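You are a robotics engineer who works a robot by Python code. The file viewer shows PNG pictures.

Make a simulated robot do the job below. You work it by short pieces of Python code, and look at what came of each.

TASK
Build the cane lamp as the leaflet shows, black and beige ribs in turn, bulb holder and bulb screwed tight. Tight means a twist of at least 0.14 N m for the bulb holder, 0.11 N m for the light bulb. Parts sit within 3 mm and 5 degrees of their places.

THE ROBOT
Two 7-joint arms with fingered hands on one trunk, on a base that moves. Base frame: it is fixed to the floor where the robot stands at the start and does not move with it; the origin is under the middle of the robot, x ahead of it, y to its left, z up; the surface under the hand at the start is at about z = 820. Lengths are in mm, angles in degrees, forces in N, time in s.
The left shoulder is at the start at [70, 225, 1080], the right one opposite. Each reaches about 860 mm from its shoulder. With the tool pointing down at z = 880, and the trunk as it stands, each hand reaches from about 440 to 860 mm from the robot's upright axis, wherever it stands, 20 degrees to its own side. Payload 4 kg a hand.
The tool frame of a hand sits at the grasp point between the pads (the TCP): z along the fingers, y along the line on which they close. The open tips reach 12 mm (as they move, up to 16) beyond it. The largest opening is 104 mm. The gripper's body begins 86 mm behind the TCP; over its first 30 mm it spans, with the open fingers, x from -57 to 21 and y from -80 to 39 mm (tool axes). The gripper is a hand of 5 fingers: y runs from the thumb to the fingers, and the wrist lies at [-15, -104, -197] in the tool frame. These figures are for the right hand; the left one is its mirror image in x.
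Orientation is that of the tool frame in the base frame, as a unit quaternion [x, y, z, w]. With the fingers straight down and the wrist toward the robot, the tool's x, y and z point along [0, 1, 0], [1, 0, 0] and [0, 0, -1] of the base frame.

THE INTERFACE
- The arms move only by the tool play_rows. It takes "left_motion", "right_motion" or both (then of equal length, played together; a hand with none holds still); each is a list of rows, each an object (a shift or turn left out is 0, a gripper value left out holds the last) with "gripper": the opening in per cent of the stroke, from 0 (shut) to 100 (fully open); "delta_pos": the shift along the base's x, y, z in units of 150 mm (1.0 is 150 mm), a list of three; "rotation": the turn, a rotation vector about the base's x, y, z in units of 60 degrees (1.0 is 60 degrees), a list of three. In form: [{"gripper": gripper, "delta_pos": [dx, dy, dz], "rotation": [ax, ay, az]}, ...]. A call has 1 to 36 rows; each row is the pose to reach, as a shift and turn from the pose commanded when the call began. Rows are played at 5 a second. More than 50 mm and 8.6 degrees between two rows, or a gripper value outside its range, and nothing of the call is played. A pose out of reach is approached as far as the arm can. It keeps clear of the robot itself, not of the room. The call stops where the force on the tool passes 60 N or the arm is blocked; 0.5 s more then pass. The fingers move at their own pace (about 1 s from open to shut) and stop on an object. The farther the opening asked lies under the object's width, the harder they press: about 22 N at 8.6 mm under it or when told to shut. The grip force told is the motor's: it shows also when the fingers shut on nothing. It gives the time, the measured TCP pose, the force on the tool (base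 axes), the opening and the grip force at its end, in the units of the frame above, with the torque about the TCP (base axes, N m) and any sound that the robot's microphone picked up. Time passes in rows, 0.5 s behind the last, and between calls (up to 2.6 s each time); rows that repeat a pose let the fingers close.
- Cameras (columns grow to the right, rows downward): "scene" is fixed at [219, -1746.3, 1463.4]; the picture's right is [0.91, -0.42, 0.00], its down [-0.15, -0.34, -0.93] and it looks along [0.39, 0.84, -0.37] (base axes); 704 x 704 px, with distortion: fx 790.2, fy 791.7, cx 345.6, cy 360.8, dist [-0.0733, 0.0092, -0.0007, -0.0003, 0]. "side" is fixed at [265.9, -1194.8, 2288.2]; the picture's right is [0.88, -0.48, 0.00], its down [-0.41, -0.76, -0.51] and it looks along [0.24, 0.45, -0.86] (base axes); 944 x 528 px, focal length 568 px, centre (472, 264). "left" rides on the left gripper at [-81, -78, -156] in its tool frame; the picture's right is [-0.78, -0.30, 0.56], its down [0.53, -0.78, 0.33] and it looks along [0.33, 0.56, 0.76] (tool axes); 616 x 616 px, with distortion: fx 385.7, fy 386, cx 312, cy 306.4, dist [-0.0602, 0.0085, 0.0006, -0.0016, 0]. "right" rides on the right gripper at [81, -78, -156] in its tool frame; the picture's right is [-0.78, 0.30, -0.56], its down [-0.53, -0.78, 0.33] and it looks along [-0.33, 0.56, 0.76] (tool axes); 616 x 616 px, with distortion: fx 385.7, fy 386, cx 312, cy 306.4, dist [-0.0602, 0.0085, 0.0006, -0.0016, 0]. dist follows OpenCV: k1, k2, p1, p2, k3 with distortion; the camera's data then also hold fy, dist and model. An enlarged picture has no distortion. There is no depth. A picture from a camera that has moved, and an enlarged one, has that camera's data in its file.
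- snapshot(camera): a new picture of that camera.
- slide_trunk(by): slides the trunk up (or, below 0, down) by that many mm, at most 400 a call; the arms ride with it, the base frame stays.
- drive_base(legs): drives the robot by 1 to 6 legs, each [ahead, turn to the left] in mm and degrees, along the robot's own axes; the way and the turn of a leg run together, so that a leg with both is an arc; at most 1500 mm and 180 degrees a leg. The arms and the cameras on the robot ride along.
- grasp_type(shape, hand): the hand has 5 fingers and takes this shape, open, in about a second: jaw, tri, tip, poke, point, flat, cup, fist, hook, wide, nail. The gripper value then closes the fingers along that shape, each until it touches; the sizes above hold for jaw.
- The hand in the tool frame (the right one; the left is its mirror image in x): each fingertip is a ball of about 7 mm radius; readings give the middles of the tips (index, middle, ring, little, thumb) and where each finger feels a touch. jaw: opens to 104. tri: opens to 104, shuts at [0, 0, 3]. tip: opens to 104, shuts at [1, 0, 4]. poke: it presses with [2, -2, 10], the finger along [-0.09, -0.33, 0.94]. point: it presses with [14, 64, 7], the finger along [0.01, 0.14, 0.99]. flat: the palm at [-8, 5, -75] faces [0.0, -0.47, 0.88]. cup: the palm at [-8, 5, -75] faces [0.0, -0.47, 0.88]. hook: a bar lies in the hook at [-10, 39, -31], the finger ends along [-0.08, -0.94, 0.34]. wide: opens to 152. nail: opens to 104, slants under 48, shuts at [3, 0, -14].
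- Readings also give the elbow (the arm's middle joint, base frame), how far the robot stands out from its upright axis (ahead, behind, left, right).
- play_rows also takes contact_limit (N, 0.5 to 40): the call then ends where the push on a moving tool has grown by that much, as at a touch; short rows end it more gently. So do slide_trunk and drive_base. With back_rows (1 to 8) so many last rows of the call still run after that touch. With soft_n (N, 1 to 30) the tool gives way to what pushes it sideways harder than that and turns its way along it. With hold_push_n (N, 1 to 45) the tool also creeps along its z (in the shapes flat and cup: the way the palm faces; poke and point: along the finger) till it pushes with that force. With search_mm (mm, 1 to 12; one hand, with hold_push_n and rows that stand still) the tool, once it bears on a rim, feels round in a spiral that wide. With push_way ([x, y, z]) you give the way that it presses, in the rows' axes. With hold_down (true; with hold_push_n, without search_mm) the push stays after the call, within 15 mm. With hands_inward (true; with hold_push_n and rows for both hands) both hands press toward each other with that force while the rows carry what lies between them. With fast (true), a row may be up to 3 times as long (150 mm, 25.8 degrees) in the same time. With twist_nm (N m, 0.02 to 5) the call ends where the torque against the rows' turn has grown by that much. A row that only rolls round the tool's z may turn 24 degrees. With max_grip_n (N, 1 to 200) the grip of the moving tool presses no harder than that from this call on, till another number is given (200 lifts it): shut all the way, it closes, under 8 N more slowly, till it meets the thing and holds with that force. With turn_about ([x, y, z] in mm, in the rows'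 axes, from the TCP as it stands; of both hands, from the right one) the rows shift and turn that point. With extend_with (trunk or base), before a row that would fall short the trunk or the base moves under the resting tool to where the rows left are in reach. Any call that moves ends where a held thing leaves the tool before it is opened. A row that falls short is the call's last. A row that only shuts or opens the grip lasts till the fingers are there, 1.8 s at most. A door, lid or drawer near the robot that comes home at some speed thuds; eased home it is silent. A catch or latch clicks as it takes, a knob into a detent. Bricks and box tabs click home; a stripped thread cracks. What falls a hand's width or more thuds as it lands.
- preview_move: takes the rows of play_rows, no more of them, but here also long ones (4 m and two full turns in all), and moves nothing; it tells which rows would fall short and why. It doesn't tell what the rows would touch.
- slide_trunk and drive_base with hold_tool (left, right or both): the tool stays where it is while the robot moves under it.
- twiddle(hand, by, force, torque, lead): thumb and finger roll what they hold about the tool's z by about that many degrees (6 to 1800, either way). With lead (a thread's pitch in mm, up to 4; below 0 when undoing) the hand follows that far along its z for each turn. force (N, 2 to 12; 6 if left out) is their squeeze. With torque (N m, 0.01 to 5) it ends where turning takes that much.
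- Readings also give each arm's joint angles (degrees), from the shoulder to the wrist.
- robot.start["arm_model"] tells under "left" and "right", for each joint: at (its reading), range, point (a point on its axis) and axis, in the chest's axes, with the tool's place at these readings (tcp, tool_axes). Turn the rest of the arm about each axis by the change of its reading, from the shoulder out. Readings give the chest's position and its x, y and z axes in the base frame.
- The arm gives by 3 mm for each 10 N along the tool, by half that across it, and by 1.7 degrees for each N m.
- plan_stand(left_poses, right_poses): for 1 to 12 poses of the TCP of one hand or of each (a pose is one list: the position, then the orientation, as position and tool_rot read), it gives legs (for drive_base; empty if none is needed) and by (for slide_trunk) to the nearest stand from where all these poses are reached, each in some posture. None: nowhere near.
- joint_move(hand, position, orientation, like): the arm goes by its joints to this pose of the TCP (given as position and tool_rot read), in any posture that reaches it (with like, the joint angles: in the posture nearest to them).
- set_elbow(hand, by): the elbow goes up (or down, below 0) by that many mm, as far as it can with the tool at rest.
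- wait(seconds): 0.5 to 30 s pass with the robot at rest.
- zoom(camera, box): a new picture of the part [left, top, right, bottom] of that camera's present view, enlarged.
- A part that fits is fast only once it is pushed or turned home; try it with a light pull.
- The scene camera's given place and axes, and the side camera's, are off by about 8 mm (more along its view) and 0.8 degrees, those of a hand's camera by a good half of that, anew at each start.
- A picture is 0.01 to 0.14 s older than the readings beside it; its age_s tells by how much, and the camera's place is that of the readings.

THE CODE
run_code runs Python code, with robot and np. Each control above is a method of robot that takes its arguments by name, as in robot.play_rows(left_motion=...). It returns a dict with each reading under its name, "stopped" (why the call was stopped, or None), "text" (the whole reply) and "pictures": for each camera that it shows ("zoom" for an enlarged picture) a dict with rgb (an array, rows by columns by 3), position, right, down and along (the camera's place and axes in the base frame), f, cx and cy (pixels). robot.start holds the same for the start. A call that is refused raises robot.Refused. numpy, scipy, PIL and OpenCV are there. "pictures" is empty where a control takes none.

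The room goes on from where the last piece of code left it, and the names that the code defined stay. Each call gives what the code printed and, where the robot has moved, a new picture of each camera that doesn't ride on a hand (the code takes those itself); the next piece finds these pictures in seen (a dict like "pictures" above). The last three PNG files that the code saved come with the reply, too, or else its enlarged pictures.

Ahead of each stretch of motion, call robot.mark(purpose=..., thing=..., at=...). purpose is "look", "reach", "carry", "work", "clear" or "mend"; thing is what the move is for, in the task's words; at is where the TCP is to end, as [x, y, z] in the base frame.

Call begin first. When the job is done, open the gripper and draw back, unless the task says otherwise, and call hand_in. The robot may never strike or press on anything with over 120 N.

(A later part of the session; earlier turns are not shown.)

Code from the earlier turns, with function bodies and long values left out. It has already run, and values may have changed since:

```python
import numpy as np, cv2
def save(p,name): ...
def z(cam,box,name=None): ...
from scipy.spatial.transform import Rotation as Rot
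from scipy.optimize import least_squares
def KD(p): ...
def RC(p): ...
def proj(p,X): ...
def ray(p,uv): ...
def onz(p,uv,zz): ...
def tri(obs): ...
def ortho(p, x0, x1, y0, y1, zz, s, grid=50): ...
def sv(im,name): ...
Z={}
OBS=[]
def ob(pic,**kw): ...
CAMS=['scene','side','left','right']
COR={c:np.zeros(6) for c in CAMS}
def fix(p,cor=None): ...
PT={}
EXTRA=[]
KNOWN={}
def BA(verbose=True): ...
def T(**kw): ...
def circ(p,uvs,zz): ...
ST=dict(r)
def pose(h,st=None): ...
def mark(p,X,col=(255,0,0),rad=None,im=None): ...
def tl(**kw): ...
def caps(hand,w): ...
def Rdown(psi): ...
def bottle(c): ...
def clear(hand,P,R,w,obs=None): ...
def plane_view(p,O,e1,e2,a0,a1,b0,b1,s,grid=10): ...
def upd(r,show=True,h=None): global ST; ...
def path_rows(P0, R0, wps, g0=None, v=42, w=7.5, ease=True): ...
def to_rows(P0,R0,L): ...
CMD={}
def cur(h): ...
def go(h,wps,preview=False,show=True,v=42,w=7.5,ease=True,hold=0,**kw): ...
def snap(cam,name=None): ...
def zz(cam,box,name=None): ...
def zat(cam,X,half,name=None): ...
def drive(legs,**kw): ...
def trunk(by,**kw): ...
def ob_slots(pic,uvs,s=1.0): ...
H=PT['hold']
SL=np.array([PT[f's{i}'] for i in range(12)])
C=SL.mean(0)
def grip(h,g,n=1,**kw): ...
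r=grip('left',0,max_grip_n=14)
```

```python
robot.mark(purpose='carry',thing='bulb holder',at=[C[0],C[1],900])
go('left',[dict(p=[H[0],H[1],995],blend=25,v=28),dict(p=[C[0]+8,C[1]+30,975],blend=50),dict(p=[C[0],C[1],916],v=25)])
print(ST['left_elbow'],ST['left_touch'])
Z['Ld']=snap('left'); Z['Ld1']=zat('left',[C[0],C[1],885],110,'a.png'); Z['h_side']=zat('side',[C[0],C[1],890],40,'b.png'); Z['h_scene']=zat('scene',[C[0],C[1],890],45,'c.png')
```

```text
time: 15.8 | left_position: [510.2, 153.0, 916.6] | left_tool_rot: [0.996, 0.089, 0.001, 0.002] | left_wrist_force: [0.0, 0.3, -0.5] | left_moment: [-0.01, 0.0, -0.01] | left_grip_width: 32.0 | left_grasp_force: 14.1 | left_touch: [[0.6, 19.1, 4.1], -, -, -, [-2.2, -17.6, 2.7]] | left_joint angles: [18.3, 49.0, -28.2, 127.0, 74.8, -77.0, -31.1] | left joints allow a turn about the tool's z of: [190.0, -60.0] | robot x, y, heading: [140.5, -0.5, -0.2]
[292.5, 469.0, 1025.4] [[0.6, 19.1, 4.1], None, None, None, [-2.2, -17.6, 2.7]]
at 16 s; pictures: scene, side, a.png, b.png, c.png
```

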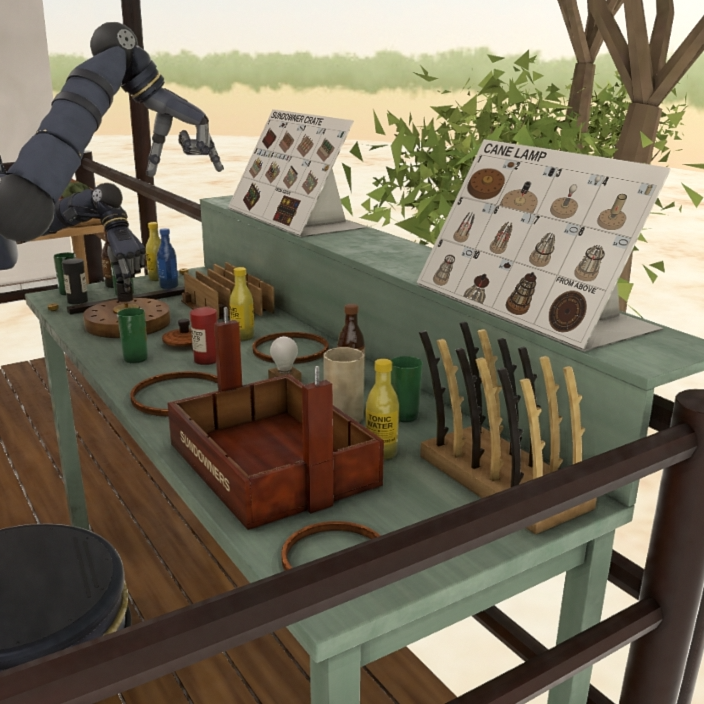

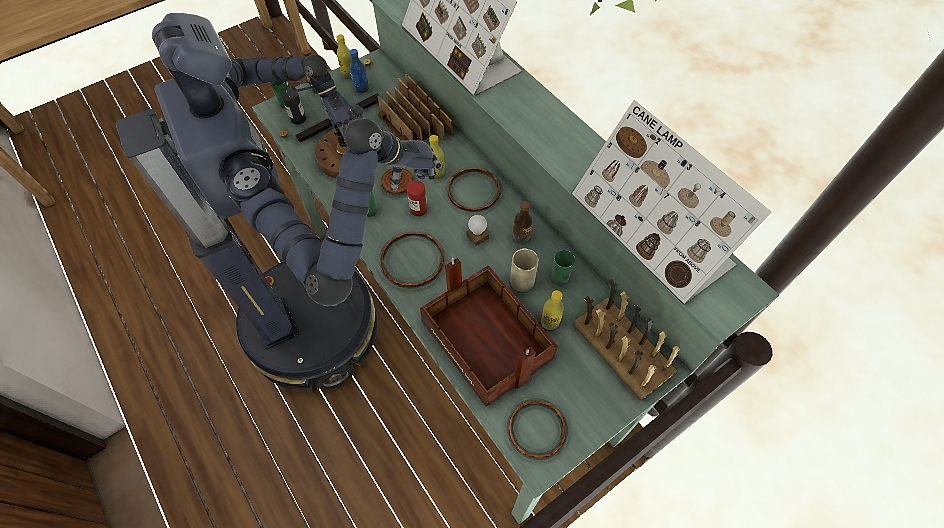

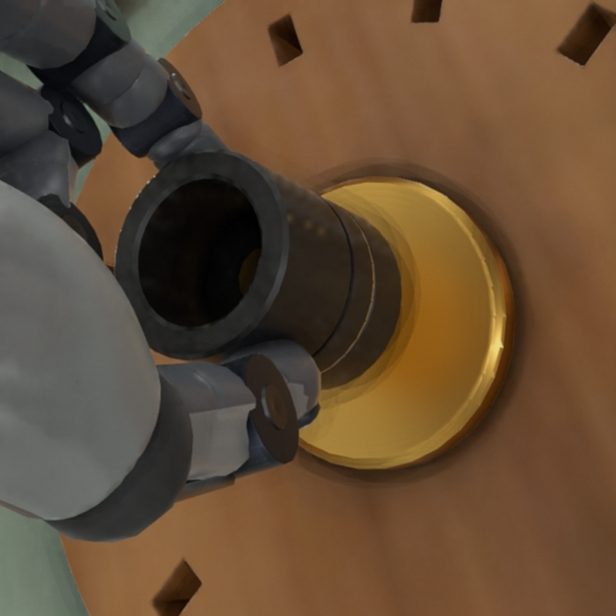

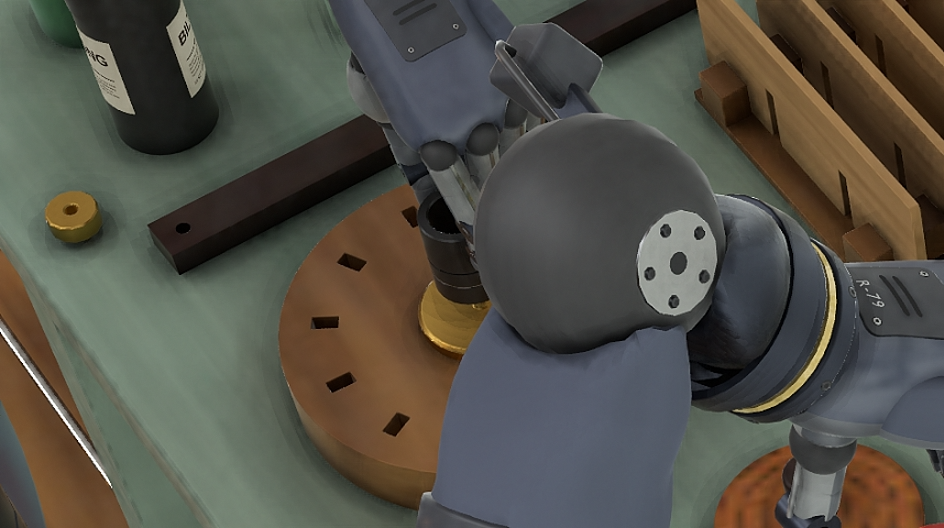

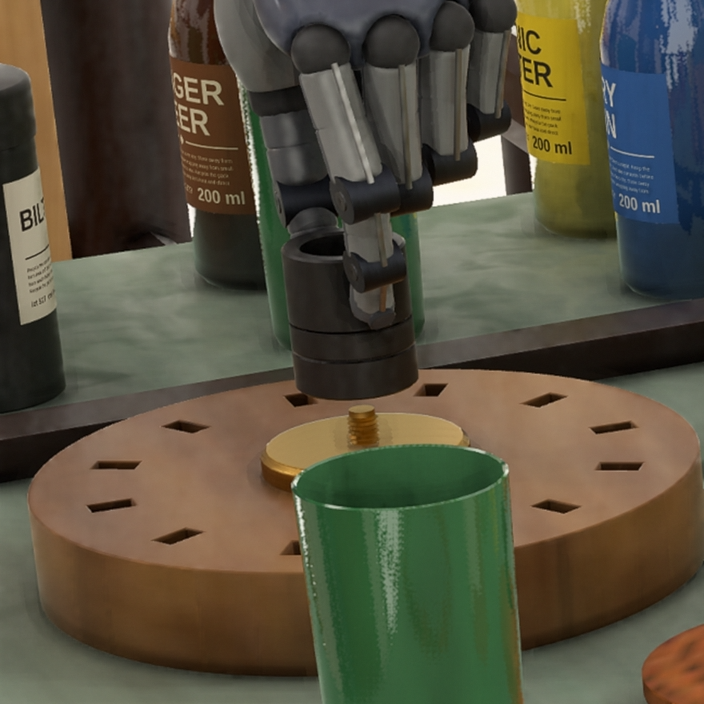

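```python
def ring(c,r,n=72,ax=None):
    t=np.linspace(0,2*np.pi,n+1); P=np.c_[np.cos(t),np.sin(t),0*t]*r
    if ax is not None: P=Rot.align_vectors([ax],[[0,0,1]])[0].apply(P)
    return np.array(c,float)+P
def draw(p,curves,im=None,col=(255,0,0)):
    im=p['rgb'].copy() if im is None else im
    for c in curves:
        uv=proj(fix(p),c); cv2.polylines(im,[np.round(np.clip(uv,-1e4,1e4)*16).astype(np.int32)],False,col,1,cv2.LINE_AA,4)
    return im
P,R=pose('left'); zt=P[2]+9
cv=[ring([C[0],C[1],zt],18.7),ring([C[0],C[1],zt],13.3),ring([C[0],C[1],zt-43],18.7),ring([C[0],C[1],859],31.5),ring([C[0],C[1],871.6],4)]+[ring(s_,1.5) for s_ in SL]
for n,k in zip('abc',('Ld1','h_side','h_scene')): sv(draw(Z[k],cv),n+'.png')
```

```text
at 16 s; pictures: a.png, b.png, c.png
```

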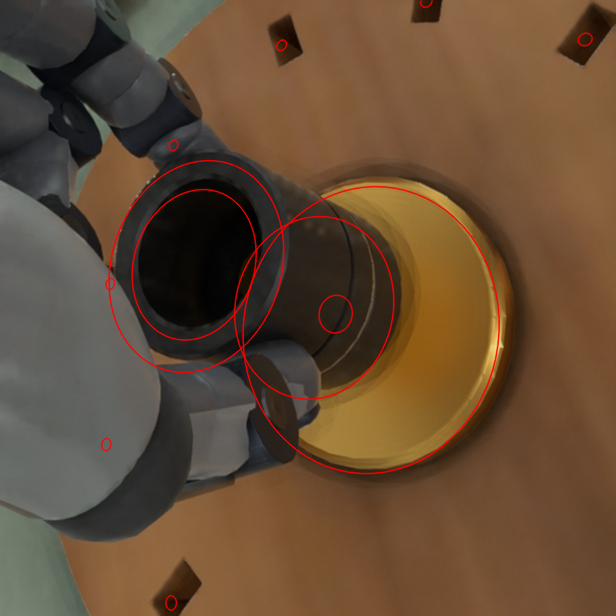

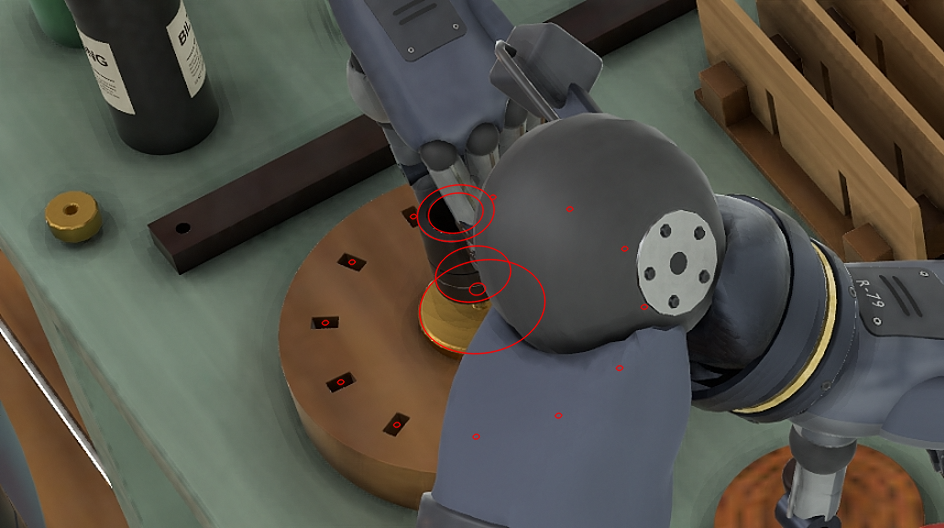

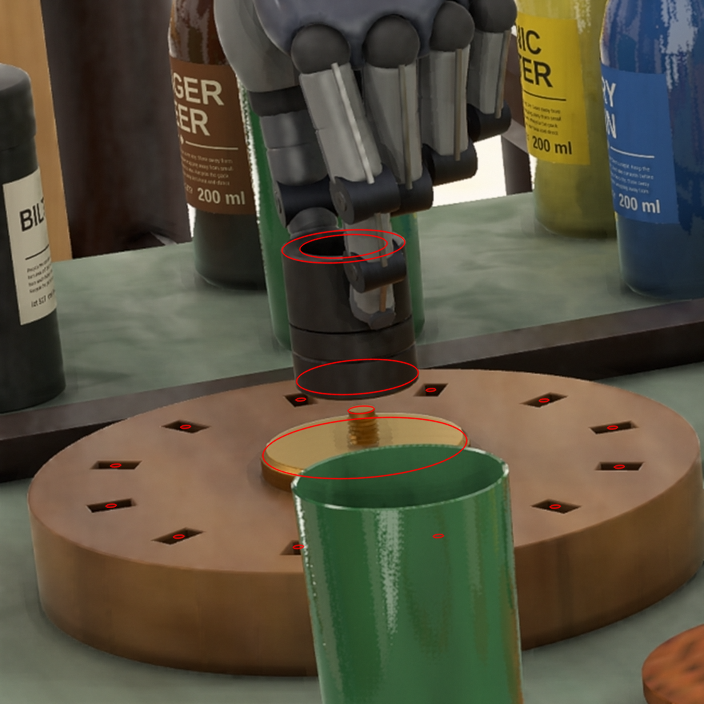

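```python
go('left',[dict(p=[C[0]+0.5,C[1]+1.0,910]),dict(p=[C[0]+0.5,C[1]+1.0,896])],v=3,ease=False,contact_limit=3)
Z['h_scene']=zat('scene',[C[0],C[1],890],45); Z['Ld1']=zat('left',[C[0],C[1],885],110)
P,R=pose('left'); zt=P[2]+8
cv=[ring([C[0],C[1],zt],18.7),ring([C[0],C[1],zt],13.3),ring([C[0],C[1],zt-43],18.7),ring([C[0],C[1],859],31.5)]+[ring(s_,1.5) for s_ in SL]
for n,k in zip('ab',('Ld1','h_scene')): sv(draw(Z[k],cv),n+'.png')
```

```text
time: 17.3 | left_position: [510.9, 153.9, 908.0] | left_tool_rot: [0.996, 0.089, 0.001, 0.002] | left_wrist_force: [1.2, -0.6, 0.4] | left_moment: [0.02, 0.02, -0.02] | left_grip_width: 31.9 | left_grasp_force: 14.2 | left_touch: [[-0.8, 18.3, 4.1], -, -, -, [-1.8, -18.1, 2.2]] | left_joint angles: [17.1, 49.2, -28.4, 126.3, 74.2, -75.8, -32.3] | left joints allow a turn about the tool's z of: [190.0, -130.0] | robot x, y, heading: [140.5, -0.5, -0.2] | stopped in row 5 (left hand): the force on the tool changed by as much as was asked; the commanded pose now lies on the row's line, as far along as the tool got
STOPPED: stopped in row 5 (left hand): the force on the tool changed by as much as was asked; the commanded pose now lies on the row's line, as far along as the tool got
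at 17 s; pictures: scene, side, a.png, b.png
```

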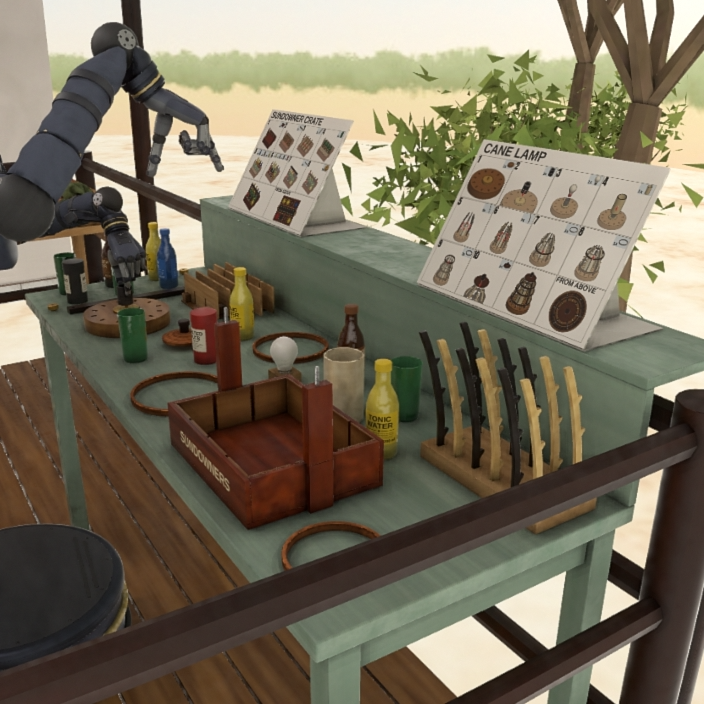

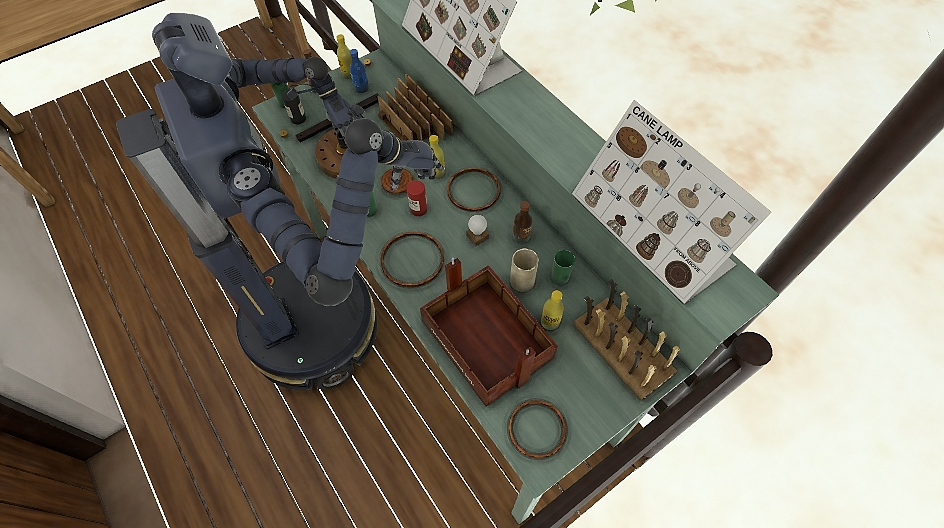

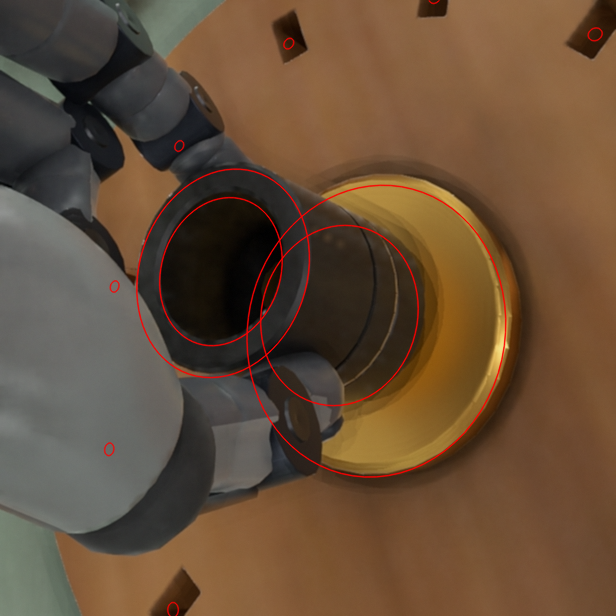

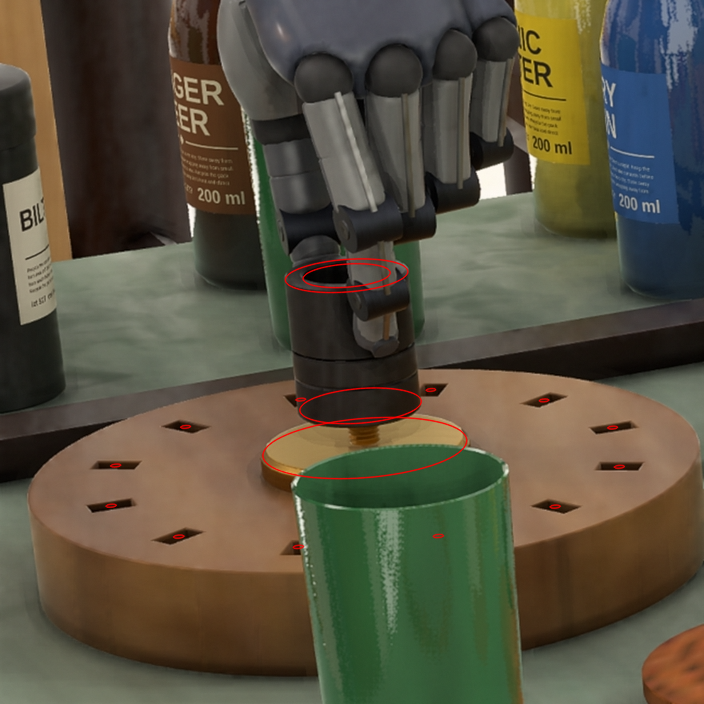

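```python
robot.mark(purpose='work',thing='bulb holder',at=[C[0],C[1],895])
r=robot.play_rows(left_motion=[{'delta_pos':[0,0,0]}]*4,hold_push_n=5,search_mm=3); CMD.pop('left',None); upd(r,True,'left')
def hview():
    Z['h_scene']=zat('scene',[C[0],C[1],880],30); Z['Ld1']=zat('left',[C[0],C[1],885],110)
    P,R=pose('left'); zt=P[2]+8
    cv=[ring([C[0],C[1],zt],18.7),ring([C[0],C[1],zt],13.3),ring([C[0],C[1],zt-43],18.7),ring([C[0],C[1],859],31.5)]+[ring(s_,1.5) for s_ in SL]
    for n,k in zip('ab',('Ld1','h_scene')): sv(draw(Z[k],cv),n+'.png')
hview()
```

```text
time: 35.1 | left_position: [510.2, 154.4, 901.3] | left_tool_rot: [0.996, 0.087, 0.0, 0.003] | left_wrist_force: [-0.8, -2.8, 2.1] | left_mean force: [0.87, -0.08, 3.09] | left_moment: [-0.06, -0.05, -0.06] | left_grip_width: 31.9 | left_grasp_force: 13.7 | left_touch: [[0.4, 19.6, 4.2], -, -, -, [-2.4, -17.5, 3.4]] | left_joint angles: [16.7, 49.6, -29.2, 125.4, 74.3, -74.3, -33.4] | left joints allow a turn about the tool's z of: [190.0, -130.0] | the left tool went since the first touch: [0.8, 0.8, -0.4] | robot x, y, heading: [140.5, -0.5, -0.2]
at 35 s; pictures: scene, side, a.png, b.png
```

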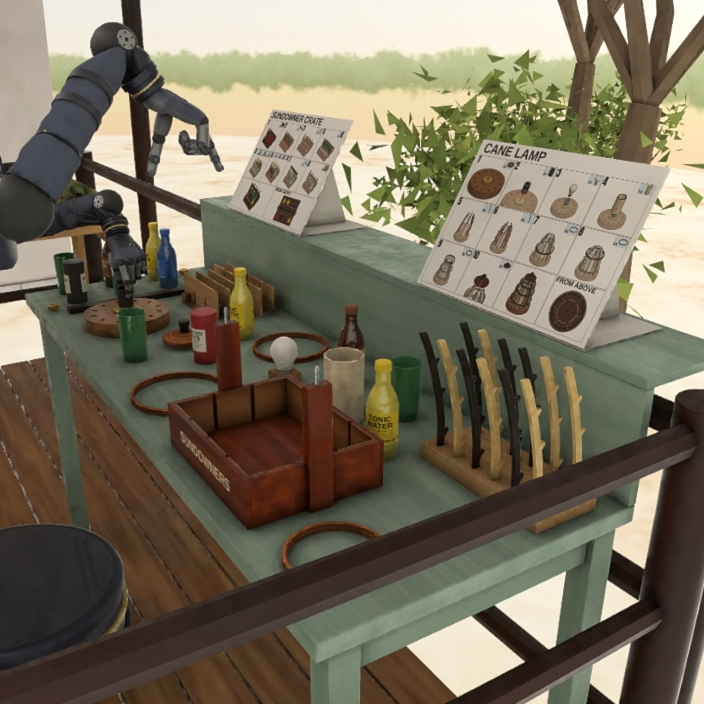

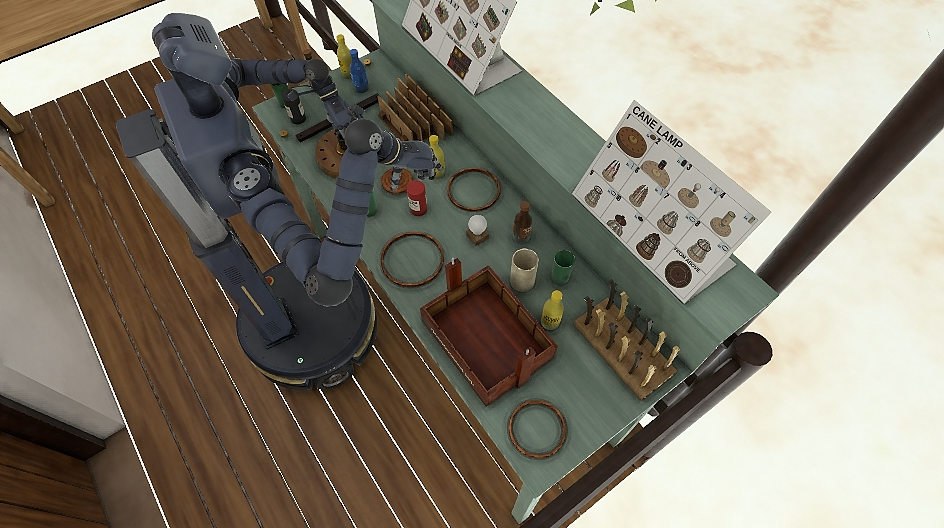

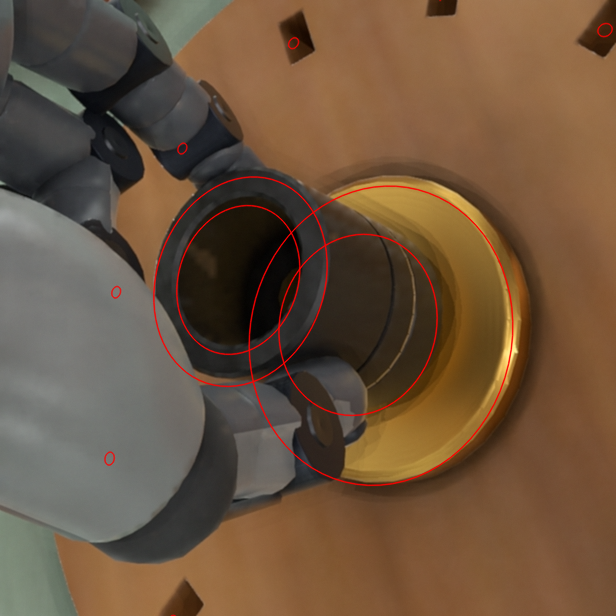

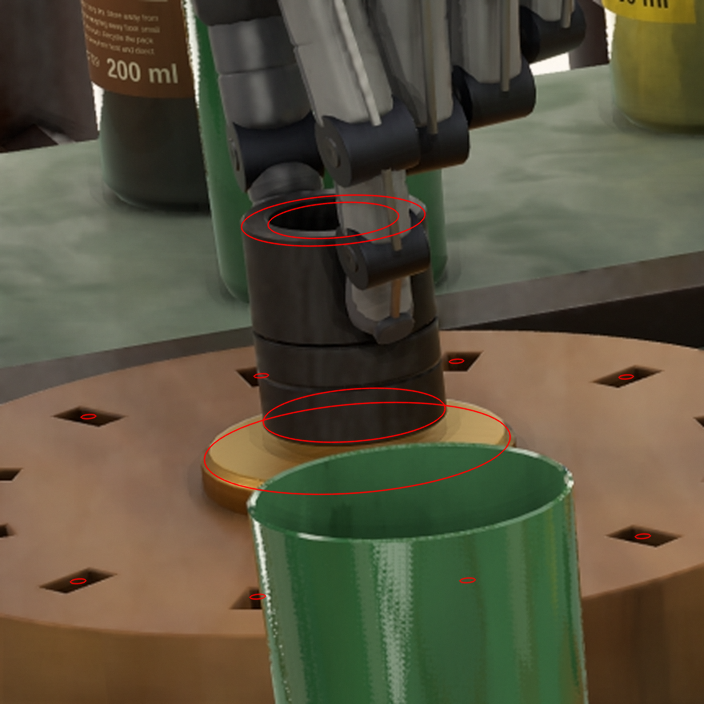

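```python
Z['h0']=Z['h_scene']
r=robot.twiddle(hand='left',by=360,force=8,torque=0.2,lead=1.5); CMD.pop('left',None); upd(r,True,'left')
hview()
```

```text
time: 55.6 | left_position: [511.4, 157.2, 898.9] | left_tool_rot: [0.996, 0.088, 0.002, 0.002] | left_wrist_force: [0.5, 0.8, 1.5] | left_moment: [-0.02, 0.02, 0.01] | left_grip_width: 42.9 | left_grasp_force: 0.0 | left_joint angles: [16.5, 49.7, -29.3, 125.1, 74.1, -74.1, -33.7] | robot x, y, heading: [140.5, -0.5, -0.2] | fingers rolled: 359.0 | strokes: 10
at 56 s; pictures: scene, side, a.png, b.png
```

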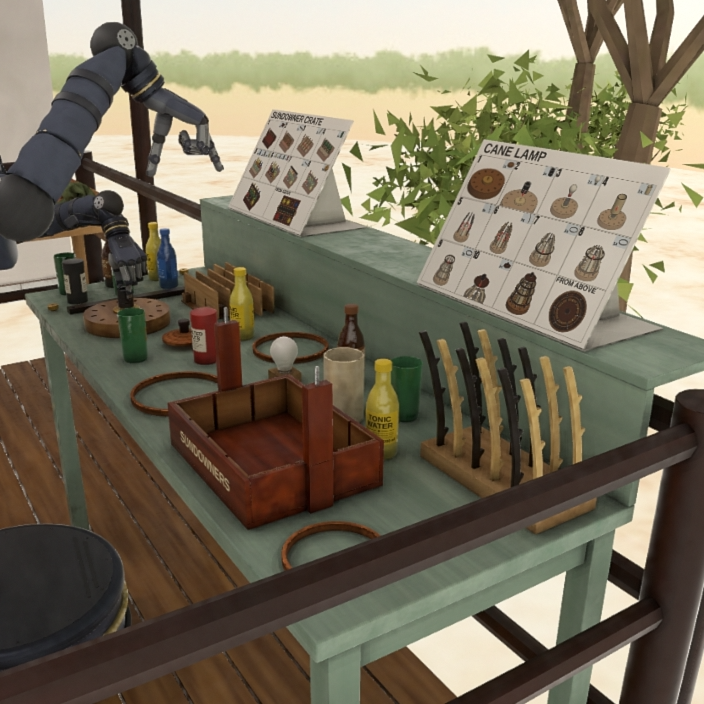

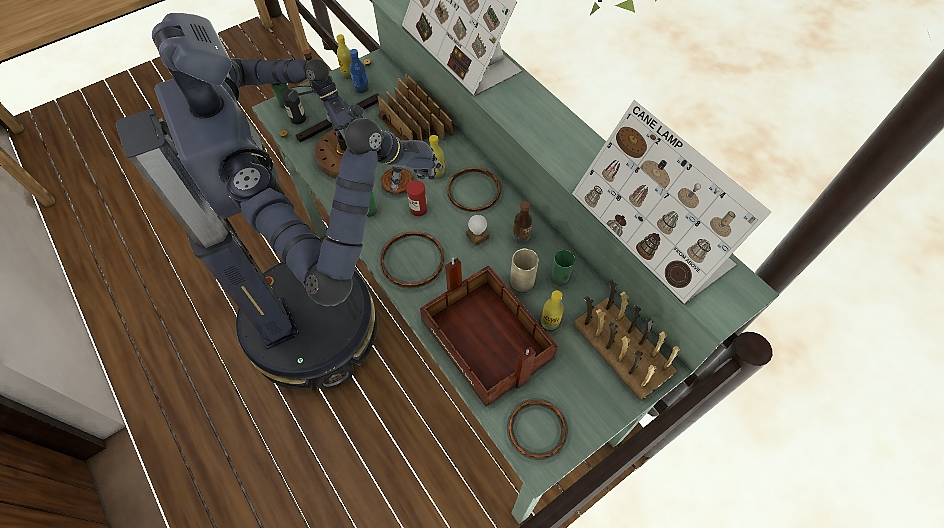

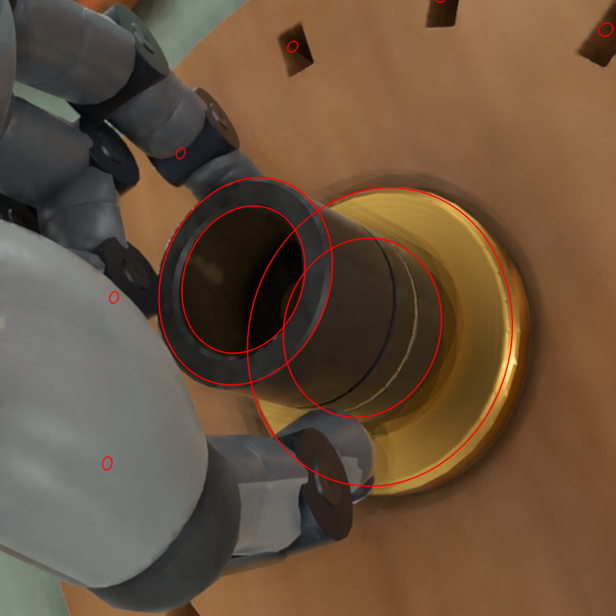

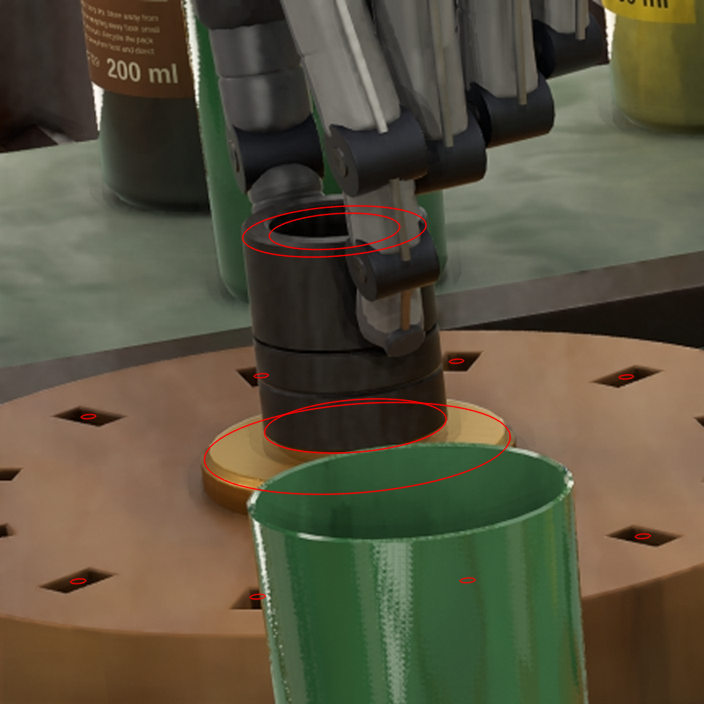

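```python
Z['h1']=Z['h_scene']
r=robot.twiddle(hand='left',by=1080,force=10,torque=0.19,lead=1.5); CMD.pop('left',None); upd(r,True,'left')
hview()
```

```text
time: 117.3 | left_position: [513.6, 155.9, 898.1] | left_tool_rot: [0.991, -0.136, 0.004, 0.005] | left_wrist_force: [0.2, -0.7, 0.1] | left_mean force: [-0.01, 0.26, -0.05] | left_moment: [0.0, 0.04, 0.0] | left_grip_width: 44.0 | left_grasp_force: 0.2 | left_joint angles: [26.1, 46.0, -35.5, 116.0, 86.1, -85.2, -58.4] | robot x, y, heading: [140.5, -0.5, -0.2] | fingers rolled: 821.0 | strokes: 24 | stopped: the twist at the wrist rose to the torque asked for
STOPPED: the twist at the wrist rose to the torque asked for
at 117 s; pictures: scene, side, a.png, b.png
```

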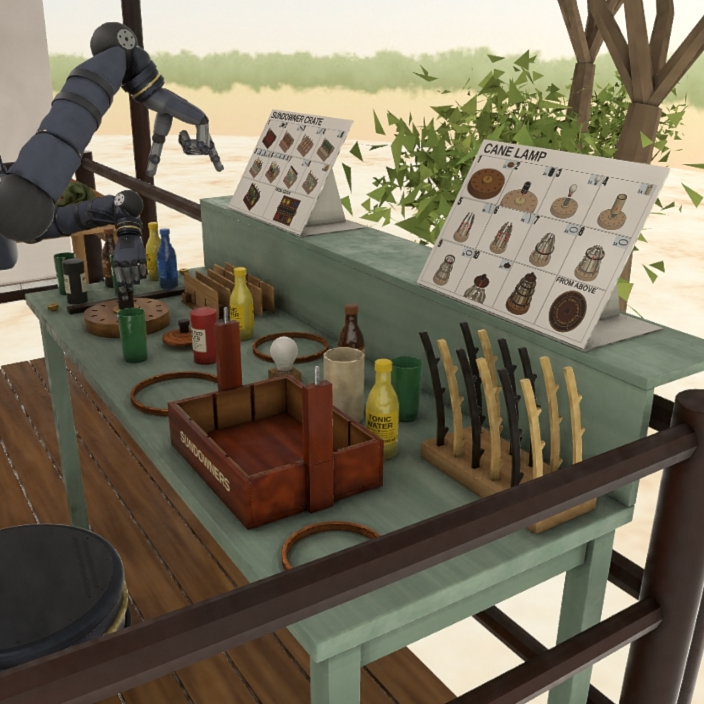

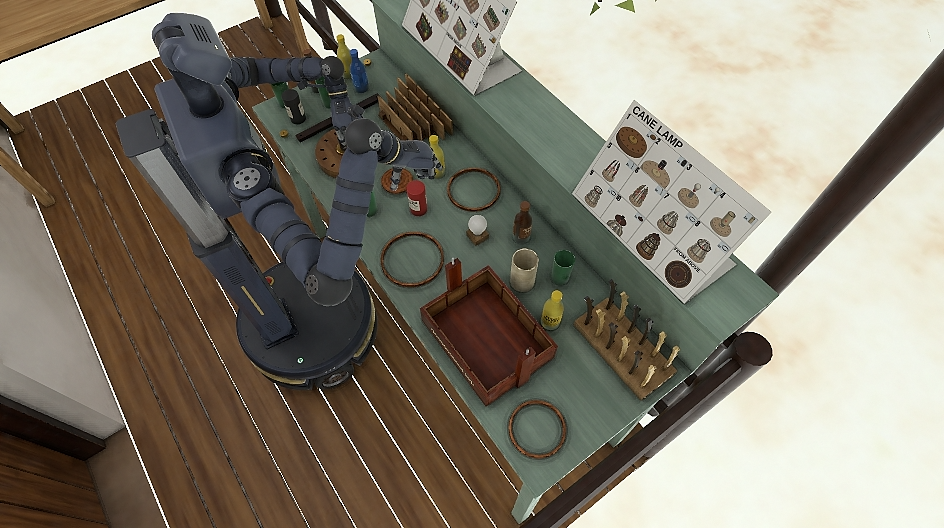

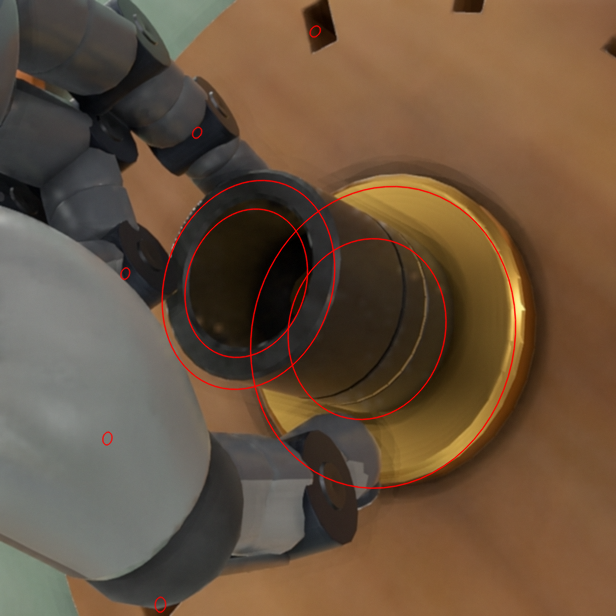

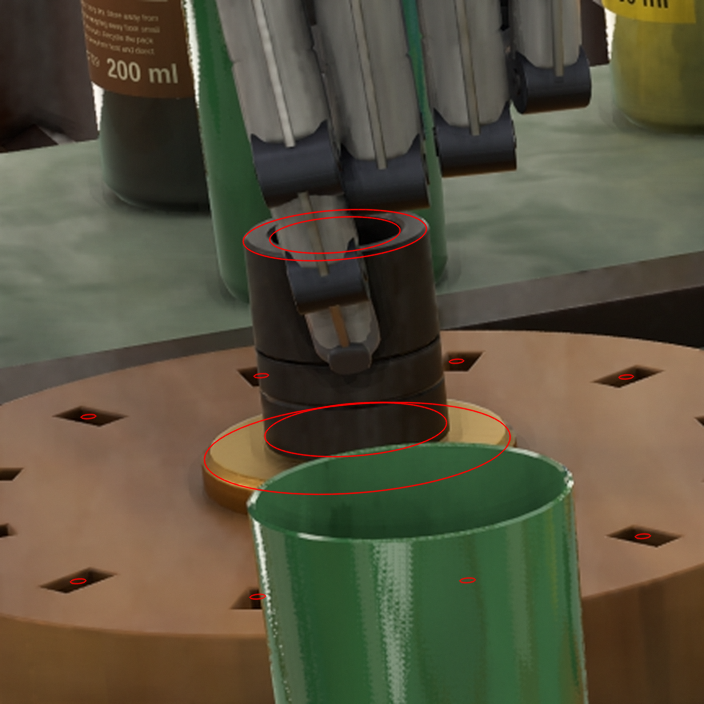

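```python
def go2(wl,wr,preview=False,show=True,v=42,w=7.5,ease=True,hold=0,stretch=True,**kw):
    P={};L={}
    for h,wp in (('left',wl),('right',wr)):
        P[h]=cur(h); L[h]=path_rows(*P[h],wp,v=v,w=w,ease=ease)
    n=max(len(x) for x in L.values())
    for h in L: L[h]=L[h]+[L[h][-1]]*(n-len(L[h])+hold)
    return play2(P,L,preview,show,**kw)
def play2(P,L,preview=False,show=True,**kw):
    if preview:
        k=int(np.ceil(len(L['left'])/36))
        r=robot.preview_move(**{h+'_motion':to_rows(*P[h],L[h][::-1][::k][::-1]) for h in L}); print(len(L['left']),'rows;',r['text']); return r
    while L['left']:
        m=len(L['left']); n=m if m<=36 else int(np.ceil(m/np.ceil(m/36)))
        r=robot.play_rows(**{h+'_motion':to_rows(*P[h],L[h][:n]) for h in L},**kw); upd(r,show and (m<=n or bool(r['stopped'])))
        P={h:L[h][n-1][:2] for h in L}; L={h:L[h][n:] for h in L}
        if r['stopped'] or kw.get('hold_push_n') or kw.get('soft_n') or max(np.linalg.norm(pose(h)[0]-P[h][0]) for h in L)>6:
            CMD.clear()
            if L['left']: print('rest not played',len(L['left']))
            break
        CMD.update(P)
    return r
B=PT['bulb']; q=fix(Z['bulb_scene']); print(B,'r',81*((B-q['position'])@q['along'])/q['f'])
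Pl,Rl=pose('left')
wl=[dict(p=Pl+[0,0,45],v=25,blend=25),dict(p=[490,360,1080],R=Rdown(-75))]
wr=[dict(p=[B[0],B[1],1010],R=Rdown(15),g=72,blend=50),dict(p=[B[0],B[1],950],v=30)]
go2(wl,wr,preview=True)
robot.mark(purpose='reach',thing='light bulb',at=[B[0],B[1],B[2]+4])
go2(wl,wr)
Z['Rb']=zat('right',B,100,'a.png'); Z['Le']=zat('left',[C[0],C[1],870],110,'b.png'); Z['h_side']=zat('side',[C[0],C[1],870],33,'c.png')
```

```text
[ 736.2 -346.1  887.5] r 27.82792542997066
12 rows; every row is in reach
left fingertips at the last pose, as now bent (base frame): [[497.0, 332.0, 1076.0], [496.0, 366.0, 1128.0], [512.0, 373.0, 1136.0], [523.0, 377.0, 1142.0], [482.0, 389.0, 1077.0]]
right fingertips at the last pose, as now bent (base frame): [[793.0, -331.0, 949.0], [736.0, -355.0, 998.0], [737.0, -372.0, 1006.0], [739.0, -382.0, 1013.0], [679.0, -361.0, 948.0]]
time: 120.2 | left_position: [488.4, 360.1, 1079.5] | left_tool_rot: [0.992, 0.128, 0.001, 0.0] | left_wrist_force: [0.2, -0.6, 0.5] | left_moment: [0.02, -0.01, -0.01] | left_grip_width: 44.0 | left_grasp_force: 0.1 | left_joint angles: [-8.1, 71.2, 30.7, 118.4, 112.2, -93.9, -46.8] | right_position: [737.9, -345.4, 949.7] | right_tool_rot: [0.609, 0.793, 0.001, -0.002] | right_wrist_force: [-0.2, 0.7, -1.6] | right_moment: [-0.02, 0.02, 0.0] | right_grip_width: 71.9 | right_grasp_force: 0.0 | right_joint angles: [62.0, 63.6, -67.5, 93.0, -111.5, 51.9, -164.3] | left joints allow a turn about the tool's z of: [150.0, -70.0] | right joints allow a turn about the tool's z of: [180.0, 0.0] | robot x, y, heading: [140.5, -0.5, -0.2]
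at 120 s; pictures: scene, side, a.png, b.png, c.png
```

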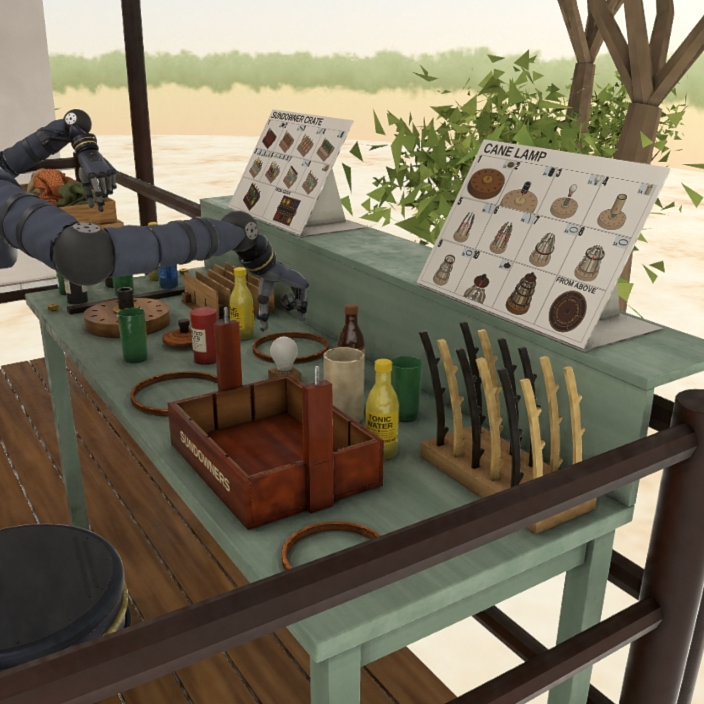

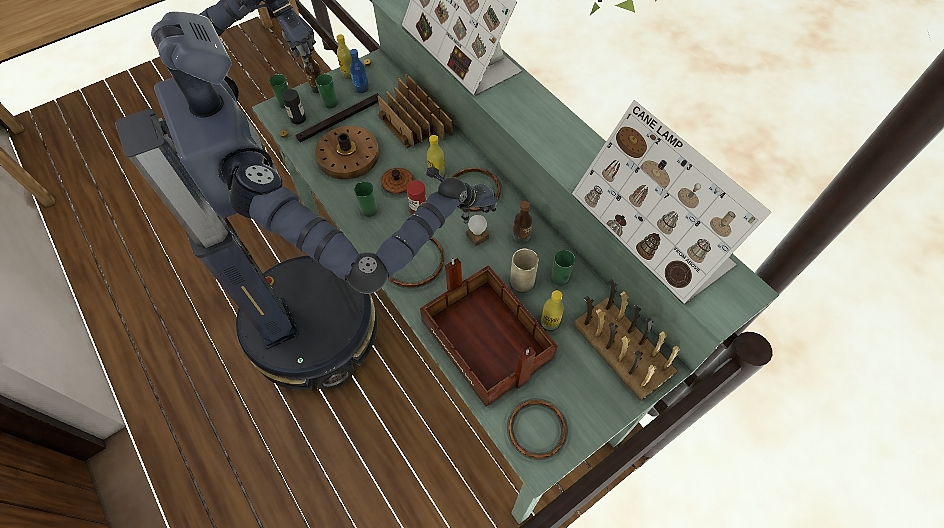

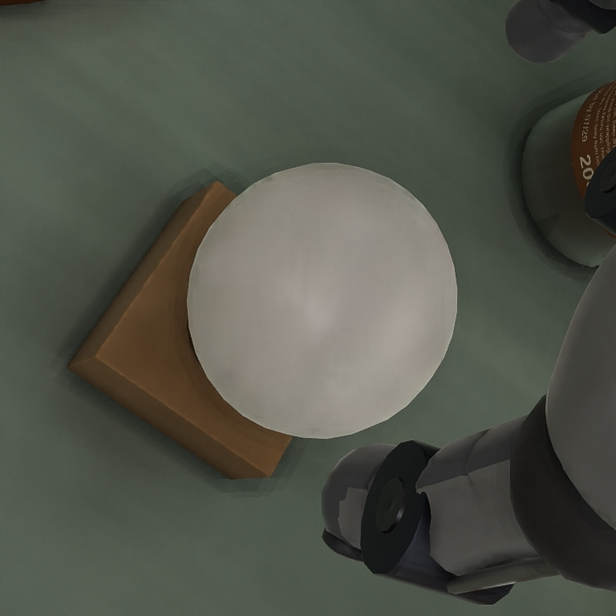

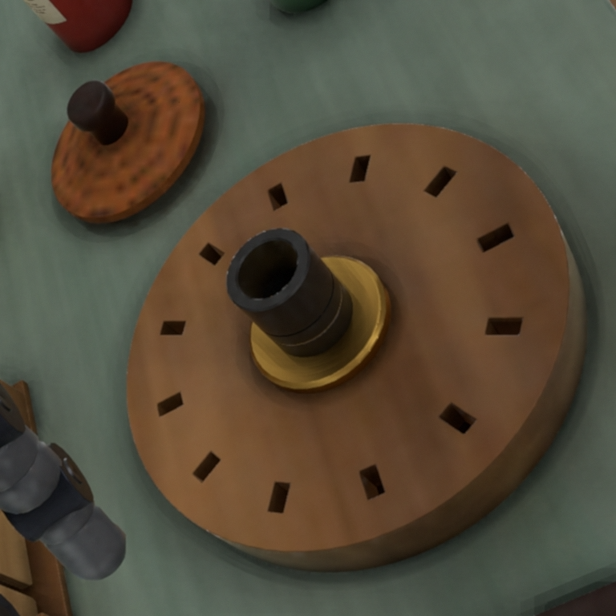

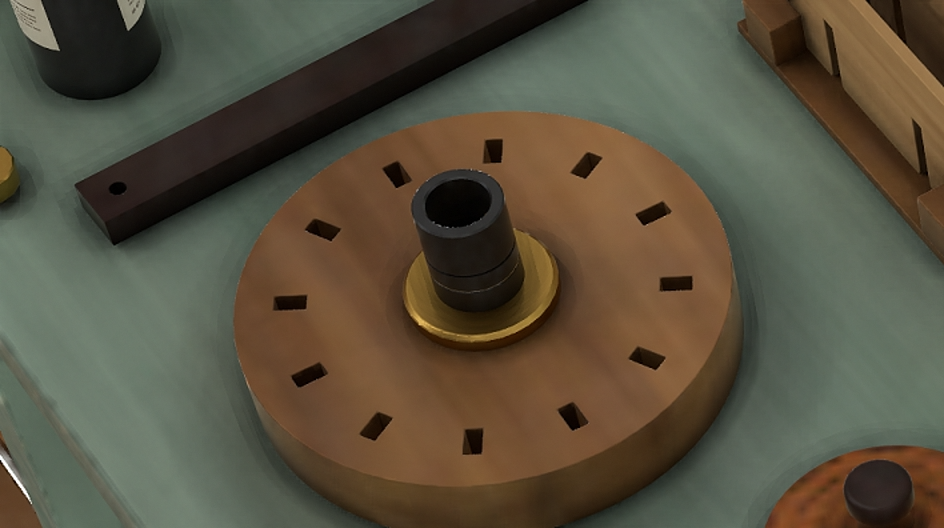

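```python
SHOT={}
def key(p): return (p['cam'],)+tuple(np.round(p['position'],1))
def fix(p,cor=None,sh=None):
    c=(COR if cor is None else cor)[p['cam']]; R=RC(p); q=dict(p)
    c=c+(SHOT if sh is None else sh).get(key(p),0)
    q['position']=np.array(p['position'])+c[:3]@R
    R2=Rot.from_rotvec(np.radians(c[3:])).as_matrix().T@R
    q['right'],q['down'],q['along']=R2; return q
from scipy.sparse import lil_matrix
def BA(verbose=True):
    from collections import Counter
    cnt=Counter(o[1] for o in OBS)
    names=sorted(k for k in cnt if k not in KNOWN and cnt[k]>=2)
    shots=sorted({key(o[0]) for o in OBS if o[0]['cam'] in('left','right')})
    x0=[np.concatenate([COR[c] for c in CAMS])]+[SHOT.get(k,np.zeros(6)) for k in shots]
    for n in names: x0.append(PT[n] if n in PT else tri([(fix(p),uv) for p,k,uv,_ in OBS if k==n])[0])
    x0=np.concatenate(x0); idx={n:i for i,n in enumerate(names)}; o=24+6*len(shots)
    groups={}
    for p,k,uv,s in OBS:
        if k in idx or k in KNOWN: g=groups.setdefault(id(p),[p,[],[],[],RC(p),KD(p)]); g[1].append(k); g[2].append(uv); g[3].append(s)
    G=[(p,ks,np.array(uv),np.array(s),R,K,D,CAMS.index(p['cam']),shots.index(key(p)) if key(p) in shots else -1) for p,ks,uv,s,R,(K,D) in groups.values()]
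    sgc=np.concatenate([np.array([4,4,7,.46,.46,.46]) if c in('scene','side') else np.array([2.5,2.5,3.5,.27,.27,.27]) for c in CAMS]+[np.array([.6,.6,.6,.12,.12,.12])]*len(shots))
    def gres(g,x):
        p,ks,uv,s,R,K,D,ci,si=g; c=x[6*ci:6*ci+6]+(x[24+6*si:30+6*si] if si>=0 else 0)
        X=np.array([KNOWN[k] if k in KNOWN else x[o+3*idx[k]:o+3*idx[k]+3] for k in ks])
        Xc=((X-p['position'])@R.T-c[:3])@cv2.Rodrigues(np.radians(c[3:]))[0]
        return ((cv2.projectPoints(Xc,np.zeros(3),np.zeros(3),K,D)[0][:,0]-uv)/s[:,None]).ravel()
    def eres(x):
        get=lambda k: KNOWN[k] if k in KNOWN else x[o+3*idx[k]:o+3*idx[k]+3]
        return np.concatenate([np.atleast_1d(f(get)) for f in EXTRA])
    def res(x): return np.concatenate([gres(g,x) for g in G]+[x[:o]/sgc,eres(x)])
    def jac(x):
        B=[]
        def nj(f,cols):
            r0=f(x); J=np.zeros((len(r0),len(x)))
            for j in cols:
                y=x.copy(); y[j]+=1e-4; J[:,j]=(f(y)-r0)/1e-4
            return J
        for g in G:
            cols=list(range(6*g[7],6*g[7]+6))+[o+3*idx[k]+i for k in set(g[1]) if k in idx for i in range(3)]
            J=nj(lambda y:gres(g,y),cols)
            if g[8]>=0: J[:,24+6*g[8]:30+6*g[8]]=J[:,6*g[7]:6*g[7]+6]
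            B.append(J)
        B.append(np.eye(o,len(x))/sgc[:,None]); B.append(nj(eres,range(o,len(x)))); return np.vstack(B)
    s=least_squares(res,x0,jac=jac,loss='soft_l1',f_scale=2.0,max_nfev=25)
    for i,c in enumerate(CAMS): COR[c]=s.x[6*i:6*i+6]
    for i,k in enumerate(shots): SHOT[k]=s.x[24+6*i:30+6*i]
    for n in names: PT[n]=s.x[o+3*idx[n]:o+3+3*idx[n]]
    if verbose:
        print('cost',round(s.cost,1),'n',len(s.fun)-len(x0))
        for c in CAMS: print(c,np.round(COR[c],2).tolist())
        print('outliers',[(g[0]['cam'],k,np.round(e,1).tolist()) for g in G for k,e in zip(g[1],gres(g,s.x).reshape(-1,2)) if np.linalg.norm(e)>2.5])
    return s
ob('Rb',bulb=(322,301,3),blkNL=(97,357,3),blkNR=(270,477,3))
ob_slots('Le',[(360,168.5),(440.5,181.5),(495.5,237.5),(504,326),(457.5,418),(371.5,482),(279,497.5),(206.5,466.5),(170.5,404.5),(173,328),(212,253.5),(278,196.5)])
ob_slots('h_side',[(493,151),(586.5,165),(653.5,213.5),(676,283.5),(646.5,358),(573,416.5),(472.5,441.5),(376,427),(309,375),(290.5,302.5),(322.5,229.5),(397,174.5)])
ob('Le',hold2=(268,270)); ob('h_side',hold2=(458,203))
s=BA(); print(PT['bulb'],PT['hold2'],PT['stud'],PT['cNLb']); SL=np.array([PT[f's{i}'] for i in range(12)]); C=SL.mean(0); print(C)
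for k,v_ in SHOT.items(): print(k,np.round(v_,2).tolist())
q=fix(Z['Rb']); print('r',137*np.linalg.norm(PT['bulb']-q['position'])/q['f'])
```

```text
cost 37.1 n 227
scene [5.29, 1.1, 4.34, -0.1, 0.29, -0.02]
side [-1.24, -0.7, -2.29, -0.04, -0.18, 0.22]
left [-0.54, -0.03, -5.59, 0.2, -0.19, 0.06]
right [1.54, -1.94, -7.02, -0.02, -0.3, 0.01]
outliers [('side', 'blkNR', [-0.3, 3.0]), ('left', 'blkNL', [-3.3, -0.2])]
[ 736.2 -346.4  887.9] [510.3 153.5 906.2] [510.4 153.6 871.8] [ 460.4 -521.8  820.8]
[510.3 153.1 853. ]
('left', np.float64(390.9), np.float64(414.3), np.float64(1234.1)) [-0.41, 0.29, -0.29, -0.04, -0.14, 0.02]
('left', np.float64(421.4), np.float64(271.6), np.float64(1234.6)) [0.25, -0.1, 0.17, 0.05, 0.06, 0.02]
('left', np.float64(503.1), np.float64(543.6), np.float64(1161.1)) [0.07, -0.13, -0.03, 0.02, -0.03, -0.05]
('left', np.float64(562.9), np.float64(272.4), np.float64(1383.0)) [0.05, -0.05, 0.02, 0.01, 0.06, 0.02]
('right', np.float64(333.6), np.float64(-311.7), np.float64(1270.4)) [0.17, -0.08, 0.05, 0.02, -0.02, -0.0]
('right', np.float64(333.6), np.float64(-311.7), np.float64(1270.5)) [0.37, -0.09, 0.14, 0.01, 0.05, -0.01]
('right', np.float64(476.5), np.float64(-311.7), np.float64(1420.1)) [0.1, -0.0, -0.12, -0.01, 0.03, -0.01]
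('right', np.float64(643.4), np.float64(-287.8), np.float64(1104.6)) [-0.59, 0.07, -0.22, -0.03, -0.12, 0.02]
r 29.519389062424093
at 120 s; pictures: none, as the robot has not moved
```

```python
Z['h2']=zat('scene',[C[0],C[1],880],25)
for zd in (861,):
    cv=[ring([C[0],C[1],906.2],18.7),ring([C[0],C[1],863],18.7),ring([C[0],C[1],zd],30.5),ring([C[0],C[1],853],32.5)]
    Z['Le2']=zat('left',[C[0],C[1],875],50)
    sv(draw(Z['h2'],cv),'a.png'); sv(draw(Z['Le2'],cv),'b.png'); sv(np.hstack([draw(Z['base_scene'],cv[2:])[250:420,220:450],draw(Z['base_side'],cv[2:])[130:300,330:560],draw(Z['Lb2'],cv[2:])[190:360,150:380]]).repeat(2,0).repeat(2,1),'c.png')
```

```text
at 120 s; pictures: a.png, b.png, c.png
```

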